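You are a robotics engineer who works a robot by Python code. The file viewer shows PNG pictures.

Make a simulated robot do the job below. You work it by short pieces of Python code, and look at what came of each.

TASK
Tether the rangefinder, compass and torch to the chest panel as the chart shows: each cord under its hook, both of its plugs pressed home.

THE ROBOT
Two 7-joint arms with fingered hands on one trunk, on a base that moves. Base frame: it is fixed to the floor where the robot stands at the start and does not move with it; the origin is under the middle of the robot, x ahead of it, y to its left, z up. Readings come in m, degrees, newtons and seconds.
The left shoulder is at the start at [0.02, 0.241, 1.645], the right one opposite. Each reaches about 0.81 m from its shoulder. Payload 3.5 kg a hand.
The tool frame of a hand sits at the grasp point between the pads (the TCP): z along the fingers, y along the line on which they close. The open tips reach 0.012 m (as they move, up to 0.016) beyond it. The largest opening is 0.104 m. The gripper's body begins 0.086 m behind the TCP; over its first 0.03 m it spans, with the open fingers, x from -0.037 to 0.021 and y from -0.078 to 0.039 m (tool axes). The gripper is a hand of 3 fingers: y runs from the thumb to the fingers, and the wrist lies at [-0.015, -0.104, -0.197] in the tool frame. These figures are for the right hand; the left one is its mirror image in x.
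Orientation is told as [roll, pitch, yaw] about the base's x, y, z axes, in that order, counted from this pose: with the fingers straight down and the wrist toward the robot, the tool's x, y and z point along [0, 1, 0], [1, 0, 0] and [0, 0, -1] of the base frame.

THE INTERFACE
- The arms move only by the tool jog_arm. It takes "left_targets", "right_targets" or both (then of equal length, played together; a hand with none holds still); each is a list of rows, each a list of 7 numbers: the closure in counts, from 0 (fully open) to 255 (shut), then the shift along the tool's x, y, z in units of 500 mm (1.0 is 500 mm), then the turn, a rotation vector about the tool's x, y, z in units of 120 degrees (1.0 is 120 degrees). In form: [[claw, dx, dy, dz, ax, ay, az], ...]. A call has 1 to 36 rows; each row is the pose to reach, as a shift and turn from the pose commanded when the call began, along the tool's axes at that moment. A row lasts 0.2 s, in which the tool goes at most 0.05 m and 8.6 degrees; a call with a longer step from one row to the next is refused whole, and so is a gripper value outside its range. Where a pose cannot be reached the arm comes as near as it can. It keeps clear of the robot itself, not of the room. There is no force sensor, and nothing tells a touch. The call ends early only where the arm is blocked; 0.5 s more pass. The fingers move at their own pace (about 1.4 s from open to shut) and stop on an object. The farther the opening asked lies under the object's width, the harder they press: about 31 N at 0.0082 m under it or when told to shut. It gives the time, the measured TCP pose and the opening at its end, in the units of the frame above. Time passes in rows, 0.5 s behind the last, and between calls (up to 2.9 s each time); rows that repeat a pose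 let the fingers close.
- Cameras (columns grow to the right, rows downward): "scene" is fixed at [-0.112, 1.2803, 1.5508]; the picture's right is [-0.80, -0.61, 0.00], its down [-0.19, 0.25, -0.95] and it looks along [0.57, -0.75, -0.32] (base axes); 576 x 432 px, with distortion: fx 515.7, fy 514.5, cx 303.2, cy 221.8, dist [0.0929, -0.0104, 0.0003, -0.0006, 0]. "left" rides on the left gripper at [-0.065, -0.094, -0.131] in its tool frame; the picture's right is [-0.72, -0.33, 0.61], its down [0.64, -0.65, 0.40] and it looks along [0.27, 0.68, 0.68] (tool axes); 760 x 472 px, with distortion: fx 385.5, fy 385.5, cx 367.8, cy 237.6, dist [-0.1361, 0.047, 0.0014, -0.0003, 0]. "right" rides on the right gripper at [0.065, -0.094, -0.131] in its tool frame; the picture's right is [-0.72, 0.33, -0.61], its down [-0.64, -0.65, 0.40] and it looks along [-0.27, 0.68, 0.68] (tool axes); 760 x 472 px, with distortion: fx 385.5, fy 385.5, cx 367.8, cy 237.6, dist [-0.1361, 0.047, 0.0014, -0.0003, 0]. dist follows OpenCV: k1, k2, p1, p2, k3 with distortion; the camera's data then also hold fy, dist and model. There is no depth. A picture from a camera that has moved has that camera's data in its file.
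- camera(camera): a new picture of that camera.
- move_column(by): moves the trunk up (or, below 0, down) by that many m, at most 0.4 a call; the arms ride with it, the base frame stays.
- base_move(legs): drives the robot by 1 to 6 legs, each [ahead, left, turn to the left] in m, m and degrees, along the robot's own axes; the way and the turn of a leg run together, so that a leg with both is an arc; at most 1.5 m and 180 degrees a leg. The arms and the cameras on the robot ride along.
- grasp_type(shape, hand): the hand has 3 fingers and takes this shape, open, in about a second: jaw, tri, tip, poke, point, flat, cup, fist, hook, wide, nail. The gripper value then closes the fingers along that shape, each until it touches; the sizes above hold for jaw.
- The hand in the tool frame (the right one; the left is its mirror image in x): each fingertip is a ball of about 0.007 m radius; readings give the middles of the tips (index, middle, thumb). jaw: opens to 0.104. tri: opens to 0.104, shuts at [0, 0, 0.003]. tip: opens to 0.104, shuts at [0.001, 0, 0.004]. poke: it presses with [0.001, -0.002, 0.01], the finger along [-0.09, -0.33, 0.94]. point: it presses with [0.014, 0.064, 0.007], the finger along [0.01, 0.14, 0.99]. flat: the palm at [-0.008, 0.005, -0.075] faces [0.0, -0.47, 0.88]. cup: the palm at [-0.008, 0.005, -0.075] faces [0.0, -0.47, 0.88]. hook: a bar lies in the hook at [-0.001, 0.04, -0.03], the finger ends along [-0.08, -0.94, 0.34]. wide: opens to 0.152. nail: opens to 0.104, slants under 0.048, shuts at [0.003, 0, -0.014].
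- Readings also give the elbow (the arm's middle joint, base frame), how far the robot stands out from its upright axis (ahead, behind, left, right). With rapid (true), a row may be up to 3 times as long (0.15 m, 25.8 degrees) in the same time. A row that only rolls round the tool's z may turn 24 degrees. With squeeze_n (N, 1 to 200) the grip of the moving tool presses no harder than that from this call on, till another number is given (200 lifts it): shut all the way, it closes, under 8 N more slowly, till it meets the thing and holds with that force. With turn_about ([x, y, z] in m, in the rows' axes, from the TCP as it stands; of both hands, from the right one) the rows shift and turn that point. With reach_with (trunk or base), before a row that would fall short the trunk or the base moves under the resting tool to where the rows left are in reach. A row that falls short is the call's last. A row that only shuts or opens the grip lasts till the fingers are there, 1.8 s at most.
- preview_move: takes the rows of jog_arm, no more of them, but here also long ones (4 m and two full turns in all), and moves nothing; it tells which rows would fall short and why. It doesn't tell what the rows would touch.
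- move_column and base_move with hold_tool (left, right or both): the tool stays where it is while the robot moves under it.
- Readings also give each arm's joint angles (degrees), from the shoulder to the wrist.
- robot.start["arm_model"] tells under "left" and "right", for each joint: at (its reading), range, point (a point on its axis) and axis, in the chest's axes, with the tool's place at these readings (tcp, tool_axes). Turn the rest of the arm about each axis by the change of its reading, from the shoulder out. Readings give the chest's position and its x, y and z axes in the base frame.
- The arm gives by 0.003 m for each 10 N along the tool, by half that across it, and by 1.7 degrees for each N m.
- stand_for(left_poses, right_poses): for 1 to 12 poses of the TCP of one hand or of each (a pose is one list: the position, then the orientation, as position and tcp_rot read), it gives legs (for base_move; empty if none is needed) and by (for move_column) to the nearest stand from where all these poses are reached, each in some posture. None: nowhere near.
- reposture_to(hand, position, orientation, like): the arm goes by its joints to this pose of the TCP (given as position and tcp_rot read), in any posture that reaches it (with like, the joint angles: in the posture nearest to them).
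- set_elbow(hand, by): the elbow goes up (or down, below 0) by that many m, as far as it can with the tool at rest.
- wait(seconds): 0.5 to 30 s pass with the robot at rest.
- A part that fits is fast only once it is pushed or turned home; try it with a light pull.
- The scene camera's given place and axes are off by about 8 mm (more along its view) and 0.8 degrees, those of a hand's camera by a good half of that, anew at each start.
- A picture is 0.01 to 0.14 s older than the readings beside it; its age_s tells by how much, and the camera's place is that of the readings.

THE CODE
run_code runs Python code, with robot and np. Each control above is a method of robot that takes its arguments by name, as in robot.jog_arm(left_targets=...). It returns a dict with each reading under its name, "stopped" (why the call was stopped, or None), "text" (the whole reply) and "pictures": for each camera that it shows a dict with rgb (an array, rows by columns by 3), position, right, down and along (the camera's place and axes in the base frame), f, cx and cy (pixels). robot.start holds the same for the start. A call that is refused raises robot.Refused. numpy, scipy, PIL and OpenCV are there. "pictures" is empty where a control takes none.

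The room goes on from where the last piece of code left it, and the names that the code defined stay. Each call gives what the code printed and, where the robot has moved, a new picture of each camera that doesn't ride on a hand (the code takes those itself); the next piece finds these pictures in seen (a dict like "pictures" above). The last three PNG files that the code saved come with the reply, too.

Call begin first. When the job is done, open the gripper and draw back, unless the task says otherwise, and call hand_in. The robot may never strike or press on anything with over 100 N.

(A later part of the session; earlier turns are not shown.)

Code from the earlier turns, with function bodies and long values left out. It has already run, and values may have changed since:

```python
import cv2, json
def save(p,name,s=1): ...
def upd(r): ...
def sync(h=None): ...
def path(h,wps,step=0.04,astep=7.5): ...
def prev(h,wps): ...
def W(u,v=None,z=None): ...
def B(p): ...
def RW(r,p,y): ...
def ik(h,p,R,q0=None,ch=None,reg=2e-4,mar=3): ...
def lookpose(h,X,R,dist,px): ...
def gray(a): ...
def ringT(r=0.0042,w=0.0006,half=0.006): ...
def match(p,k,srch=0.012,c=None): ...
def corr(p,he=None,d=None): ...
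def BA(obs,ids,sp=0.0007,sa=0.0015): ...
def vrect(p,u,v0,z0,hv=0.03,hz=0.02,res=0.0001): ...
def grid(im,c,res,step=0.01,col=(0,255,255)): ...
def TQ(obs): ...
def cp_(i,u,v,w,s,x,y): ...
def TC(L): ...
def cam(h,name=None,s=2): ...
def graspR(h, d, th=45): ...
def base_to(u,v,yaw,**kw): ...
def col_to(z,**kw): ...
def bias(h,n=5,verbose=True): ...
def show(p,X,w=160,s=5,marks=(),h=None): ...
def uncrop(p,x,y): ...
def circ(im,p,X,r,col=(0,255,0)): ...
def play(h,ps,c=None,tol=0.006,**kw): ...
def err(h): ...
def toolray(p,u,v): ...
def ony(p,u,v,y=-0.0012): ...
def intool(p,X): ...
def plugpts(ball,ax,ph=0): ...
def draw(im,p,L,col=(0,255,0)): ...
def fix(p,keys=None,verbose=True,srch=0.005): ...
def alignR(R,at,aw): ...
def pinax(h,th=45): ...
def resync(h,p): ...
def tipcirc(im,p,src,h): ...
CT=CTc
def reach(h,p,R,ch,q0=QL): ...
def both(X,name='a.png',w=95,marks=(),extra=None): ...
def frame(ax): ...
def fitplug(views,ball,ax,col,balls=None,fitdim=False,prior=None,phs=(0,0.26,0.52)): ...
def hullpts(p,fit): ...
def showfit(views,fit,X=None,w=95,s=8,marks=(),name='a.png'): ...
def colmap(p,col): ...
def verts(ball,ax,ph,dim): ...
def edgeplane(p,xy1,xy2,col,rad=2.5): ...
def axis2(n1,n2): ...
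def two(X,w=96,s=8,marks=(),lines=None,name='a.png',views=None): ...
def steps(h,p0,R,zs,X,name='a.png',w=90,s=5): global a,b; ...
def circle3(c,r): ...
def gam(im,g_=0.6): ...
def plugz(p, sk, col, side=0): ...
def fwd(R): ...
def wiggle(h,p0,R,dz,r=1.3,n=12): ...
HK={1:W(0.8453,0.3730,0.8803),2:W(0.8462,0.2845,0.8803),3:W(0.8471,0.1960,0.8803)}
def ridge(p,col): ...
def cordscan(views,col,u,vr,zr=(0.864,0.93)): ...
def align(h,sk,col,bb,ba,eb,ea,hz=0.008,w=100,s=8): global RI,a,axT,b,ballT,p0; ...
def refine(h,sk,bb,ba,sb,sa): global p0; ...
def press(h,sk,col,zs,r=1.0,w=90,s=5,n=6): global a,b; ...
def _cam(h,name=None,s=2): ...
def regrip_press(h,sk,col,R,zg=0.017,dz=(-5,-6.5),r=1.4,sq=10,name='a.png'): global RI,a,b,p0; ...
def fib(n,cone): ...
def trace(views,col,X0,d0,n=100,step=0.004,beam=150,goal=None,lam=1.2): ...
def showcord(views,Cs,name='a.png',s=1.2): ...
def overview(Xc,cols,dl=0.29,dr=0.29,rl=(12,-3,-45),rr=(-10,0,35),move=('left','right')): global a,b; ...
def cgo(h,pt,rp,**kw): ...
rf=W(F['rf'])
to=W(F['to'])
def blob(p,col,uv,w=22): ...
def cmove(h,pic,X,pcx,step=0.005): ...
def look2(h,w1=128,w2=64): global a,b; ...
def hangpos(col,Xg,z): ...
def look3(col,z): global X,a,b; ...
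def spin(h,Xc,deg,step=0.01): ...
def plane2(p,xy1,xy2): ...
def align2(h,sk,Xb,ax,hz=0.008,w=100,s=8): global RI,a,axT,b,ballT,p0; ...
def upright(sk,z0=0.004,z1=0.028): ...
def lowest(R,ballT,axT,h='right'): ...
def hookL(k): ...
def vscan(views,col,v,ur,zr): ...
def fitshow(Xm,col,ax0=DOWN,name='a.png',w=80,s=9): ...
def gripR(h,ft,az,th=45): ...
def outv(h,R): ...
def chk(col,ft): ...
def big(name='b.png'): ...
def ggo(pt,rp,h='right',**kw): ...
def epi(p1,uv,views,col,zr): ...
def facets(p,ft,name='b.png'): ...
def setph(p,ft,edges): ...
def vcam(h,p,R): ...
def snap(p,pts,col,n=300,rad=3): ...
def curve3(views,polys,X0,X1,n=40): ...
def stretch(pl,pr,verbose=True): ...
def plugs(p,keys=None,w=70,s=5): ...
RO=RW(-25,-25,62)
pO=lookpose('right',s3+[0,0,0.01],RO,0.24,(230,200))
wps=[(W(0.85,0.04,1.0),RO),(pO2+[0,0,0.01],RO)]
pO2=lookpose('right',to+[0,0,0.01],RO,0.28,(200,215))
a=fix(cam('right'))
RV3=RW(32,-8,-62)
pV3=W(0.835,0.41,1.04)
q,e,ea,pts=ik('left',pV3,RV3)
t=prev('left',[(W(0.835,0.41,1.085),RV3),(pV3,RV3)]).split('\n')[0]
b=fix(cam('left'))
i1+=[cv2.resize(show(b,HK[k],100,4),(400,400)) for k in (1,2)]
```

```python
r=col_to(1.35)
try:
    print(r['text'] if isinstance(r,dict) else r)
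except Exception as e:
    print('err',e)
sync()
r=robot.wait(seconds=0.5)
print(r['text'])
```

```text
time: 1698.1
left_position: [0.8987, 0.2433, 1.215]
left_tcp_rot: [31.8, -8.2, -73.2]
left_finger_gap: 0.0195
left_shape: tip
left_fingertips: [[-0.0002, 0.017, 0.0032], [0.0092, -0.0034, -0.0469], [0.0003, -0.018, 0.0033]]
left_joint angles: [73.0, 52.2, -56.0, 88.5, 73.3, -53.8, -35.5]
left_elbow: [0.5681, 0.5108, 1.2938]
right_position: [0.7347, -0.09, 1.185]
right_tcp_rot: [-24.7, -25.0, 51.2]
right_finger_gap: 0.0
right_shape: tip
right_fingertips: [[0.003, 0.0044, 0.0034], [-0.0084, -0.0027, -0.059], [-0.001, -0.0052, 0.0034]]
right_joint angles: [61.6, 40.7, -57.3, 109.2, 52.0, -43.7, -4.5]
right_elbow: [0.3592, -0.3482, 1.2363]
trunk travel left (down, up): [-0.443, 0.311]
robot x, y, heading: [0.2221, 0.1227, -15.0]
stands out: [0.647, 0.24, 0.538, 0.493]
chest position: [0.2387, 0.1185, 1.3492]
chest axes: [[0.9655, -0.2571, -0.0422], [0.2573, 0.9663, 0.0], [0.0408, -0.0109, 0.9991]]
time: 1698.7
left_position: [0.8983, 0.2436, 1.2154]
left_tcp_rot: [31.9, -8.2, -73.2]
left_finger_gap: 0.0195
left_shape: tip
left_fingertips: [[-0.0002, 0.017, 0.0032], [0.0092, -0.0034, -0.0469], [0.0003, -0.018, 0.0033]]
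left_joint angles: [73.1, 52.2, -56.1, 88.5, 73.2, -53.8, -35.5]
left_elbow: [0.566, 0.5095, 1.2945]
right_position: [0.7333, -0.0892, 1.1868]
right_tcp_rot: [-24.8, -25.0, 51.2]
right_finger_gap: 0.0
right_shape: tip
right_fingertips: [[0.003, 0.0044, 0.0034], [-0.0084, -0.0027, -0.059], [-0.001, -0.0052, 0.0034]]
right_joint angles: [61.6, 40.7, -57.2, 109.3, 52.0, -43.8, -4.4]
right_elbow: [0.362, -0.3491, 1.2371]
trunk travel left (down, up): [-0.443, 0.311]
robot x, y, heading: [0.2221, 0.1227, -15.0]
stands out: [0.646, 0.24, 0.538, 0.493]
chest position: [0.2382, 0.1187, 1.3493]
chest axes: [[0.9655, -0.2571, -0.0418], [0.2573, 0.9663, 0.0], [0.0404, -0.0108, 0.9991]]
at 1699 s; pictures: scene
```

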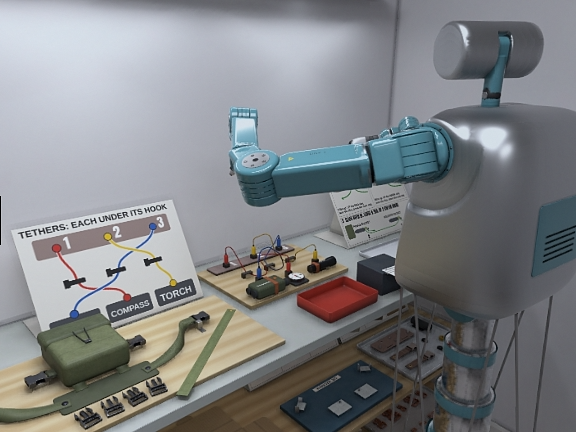

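```python
r=robot.jog_arm(left_targets=[[0,0,0,0,0,0,0]]*2,right_targets=[[0,0,0,0,0,0,0]]*2)
print(r['stopped'], r['left_finger_gap'], r['right_finger_gap'])
r=robot.wait(seconds=1.5)
print(r['left_finger_gap'], r['right_finger_gap'])
from PIL import Image
for c in ('left','right'):
    p=robot.camera(camera=c)['pictures'][c]
    Image.fromarray(p['rgb']).resize((1520,944),Image.LANCZOS).save(f'/tmp/fin_{c}.png')
p=robot.camera(camera='scene')['pictures']['scene']
Image.fromarray(p['rgb'][210:330,190:390]).resize((1200,720),Image.LANCZOS).save('/tmp/fin_scene.png')
```

```text
None 0.0989 0.0991
0.0989 0.0991
at 1708 s; pictures: scene, fin_left.png, fin_right.png, fin_scene.png
```

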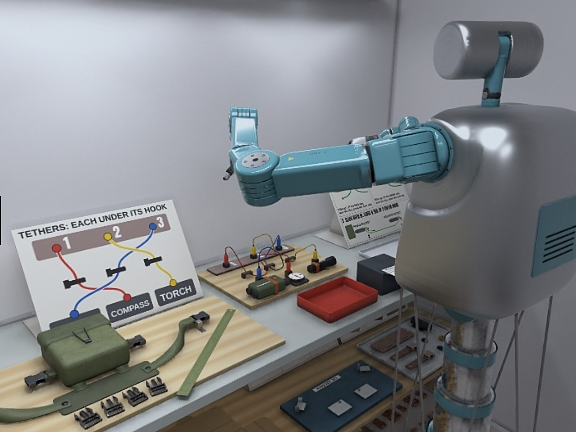

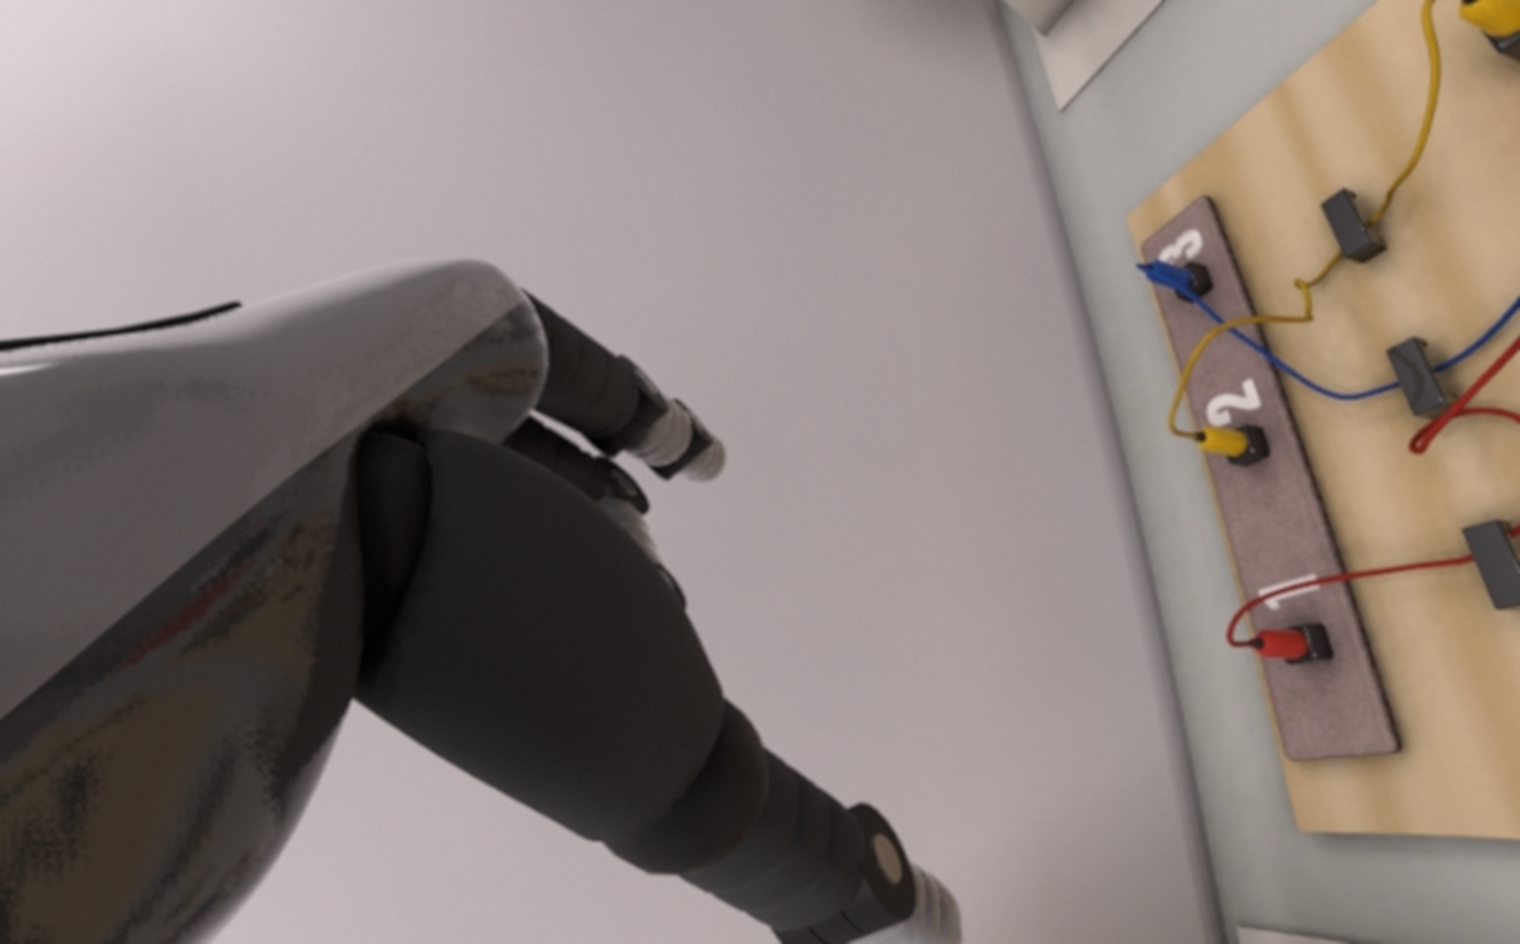

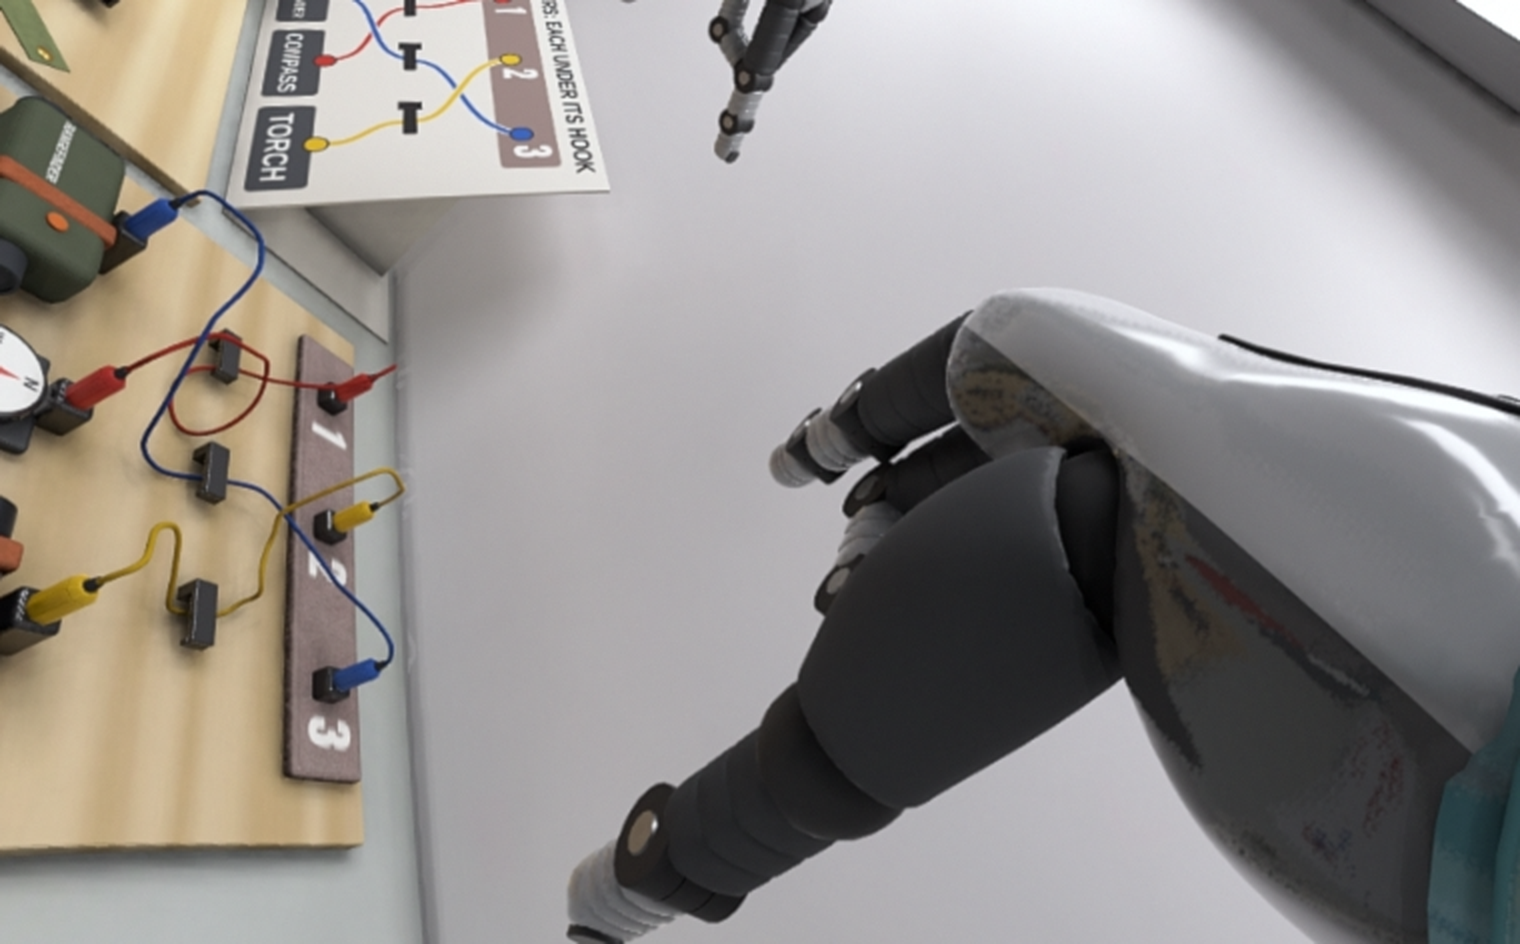

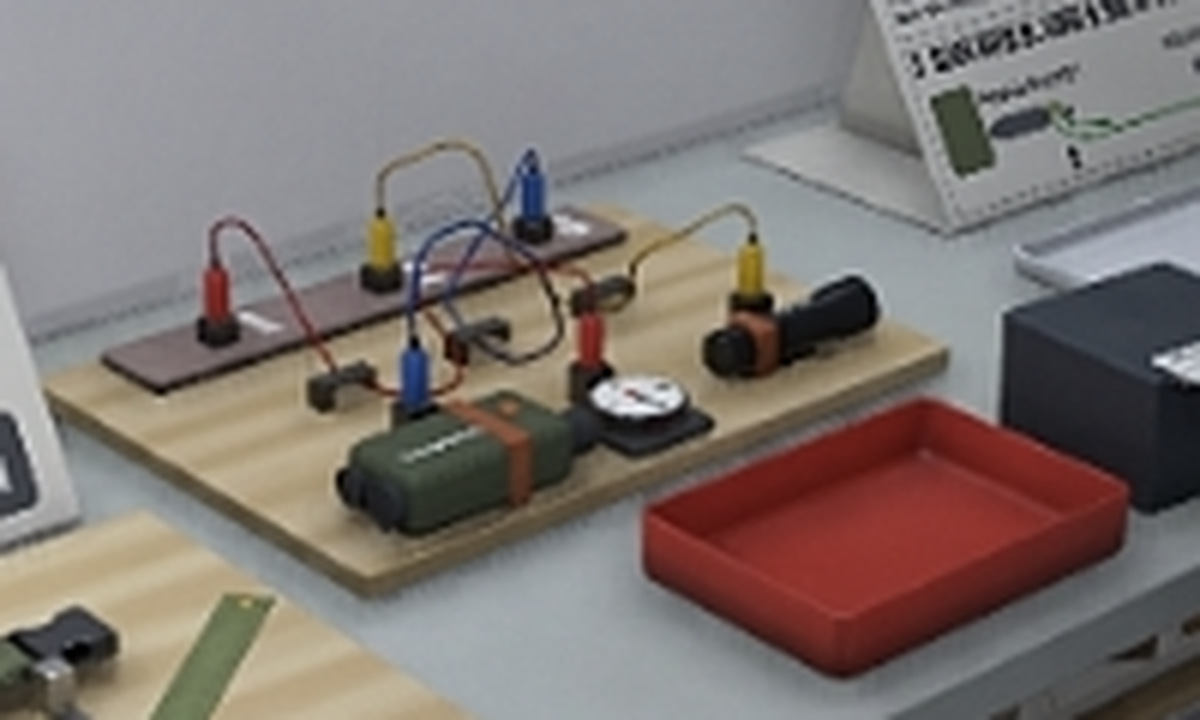

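```python
r=robot.base_move(legs=[[-0.10,0,0]])
print(r['stopped'], r['robot x, y, heading'])
r=robot.wait(seconds=15)
p=robot.camera(camera='right')['pictures']['right']
Image.fromarray(p['rgb'][20:440,0:380]).resize((1140,1260),Image.LANCZOS).save('/tmp/fin_right.png')
p=robot.camera(camera='left')['pictures']['left']
Image.fromarray(p['rgb'][0:472,380:760]).resize((950,1180),Image.LANCZOS).save('/tmp/fin_left.png')
```

```text
None [0.1239, 0.1506, -15.0]
at 1724 s; pictures: scene, fin_right.png, fin_left.png
```

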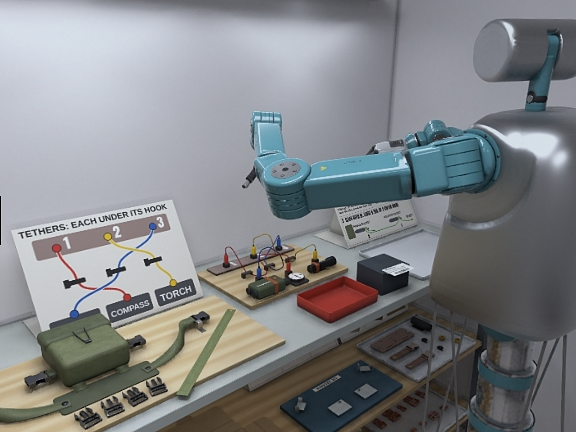

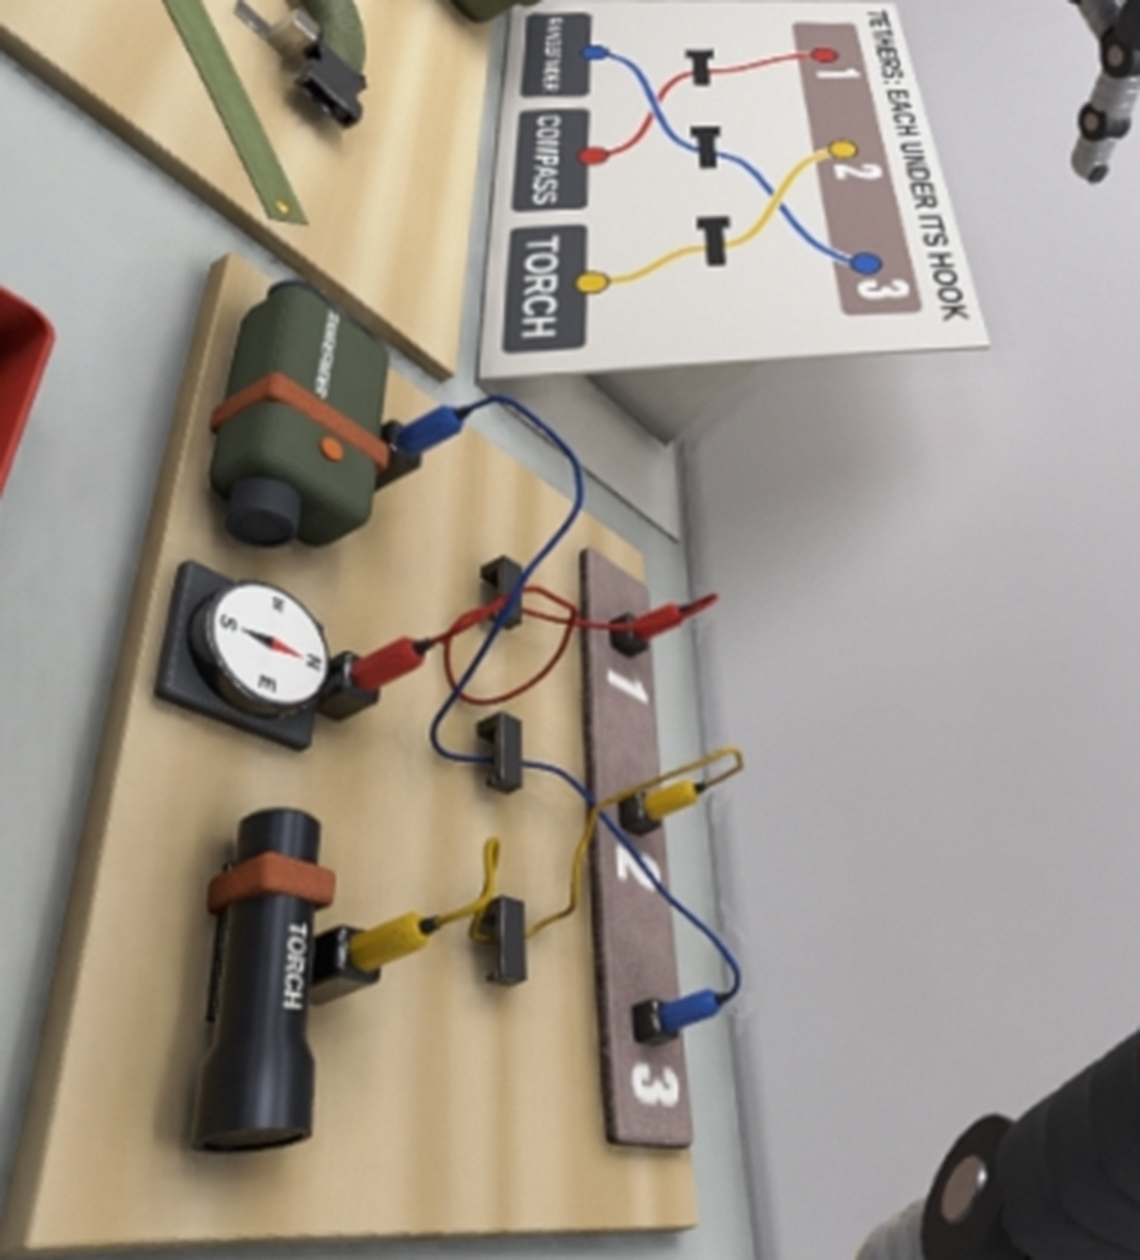

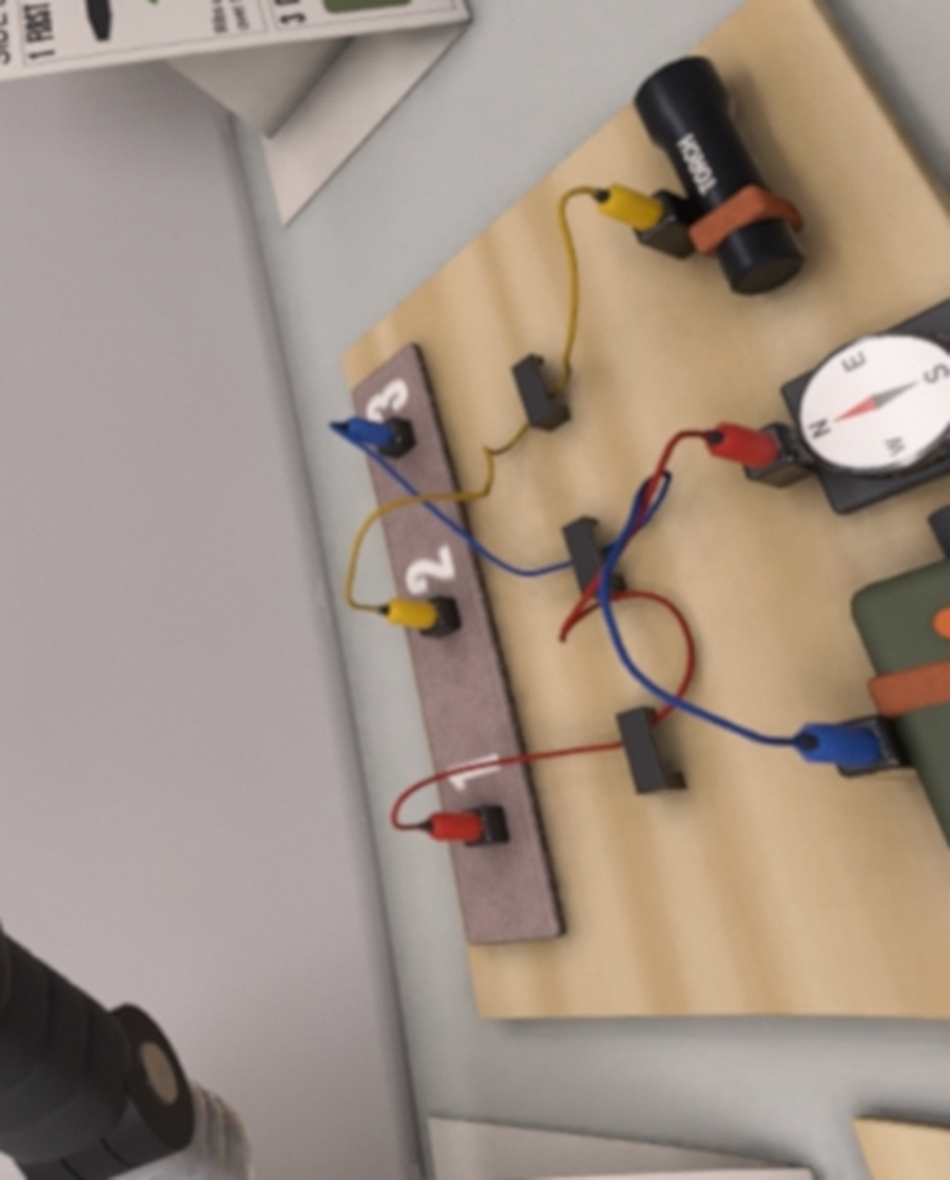

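Request:
hand_in()

```text
Handed in.
```

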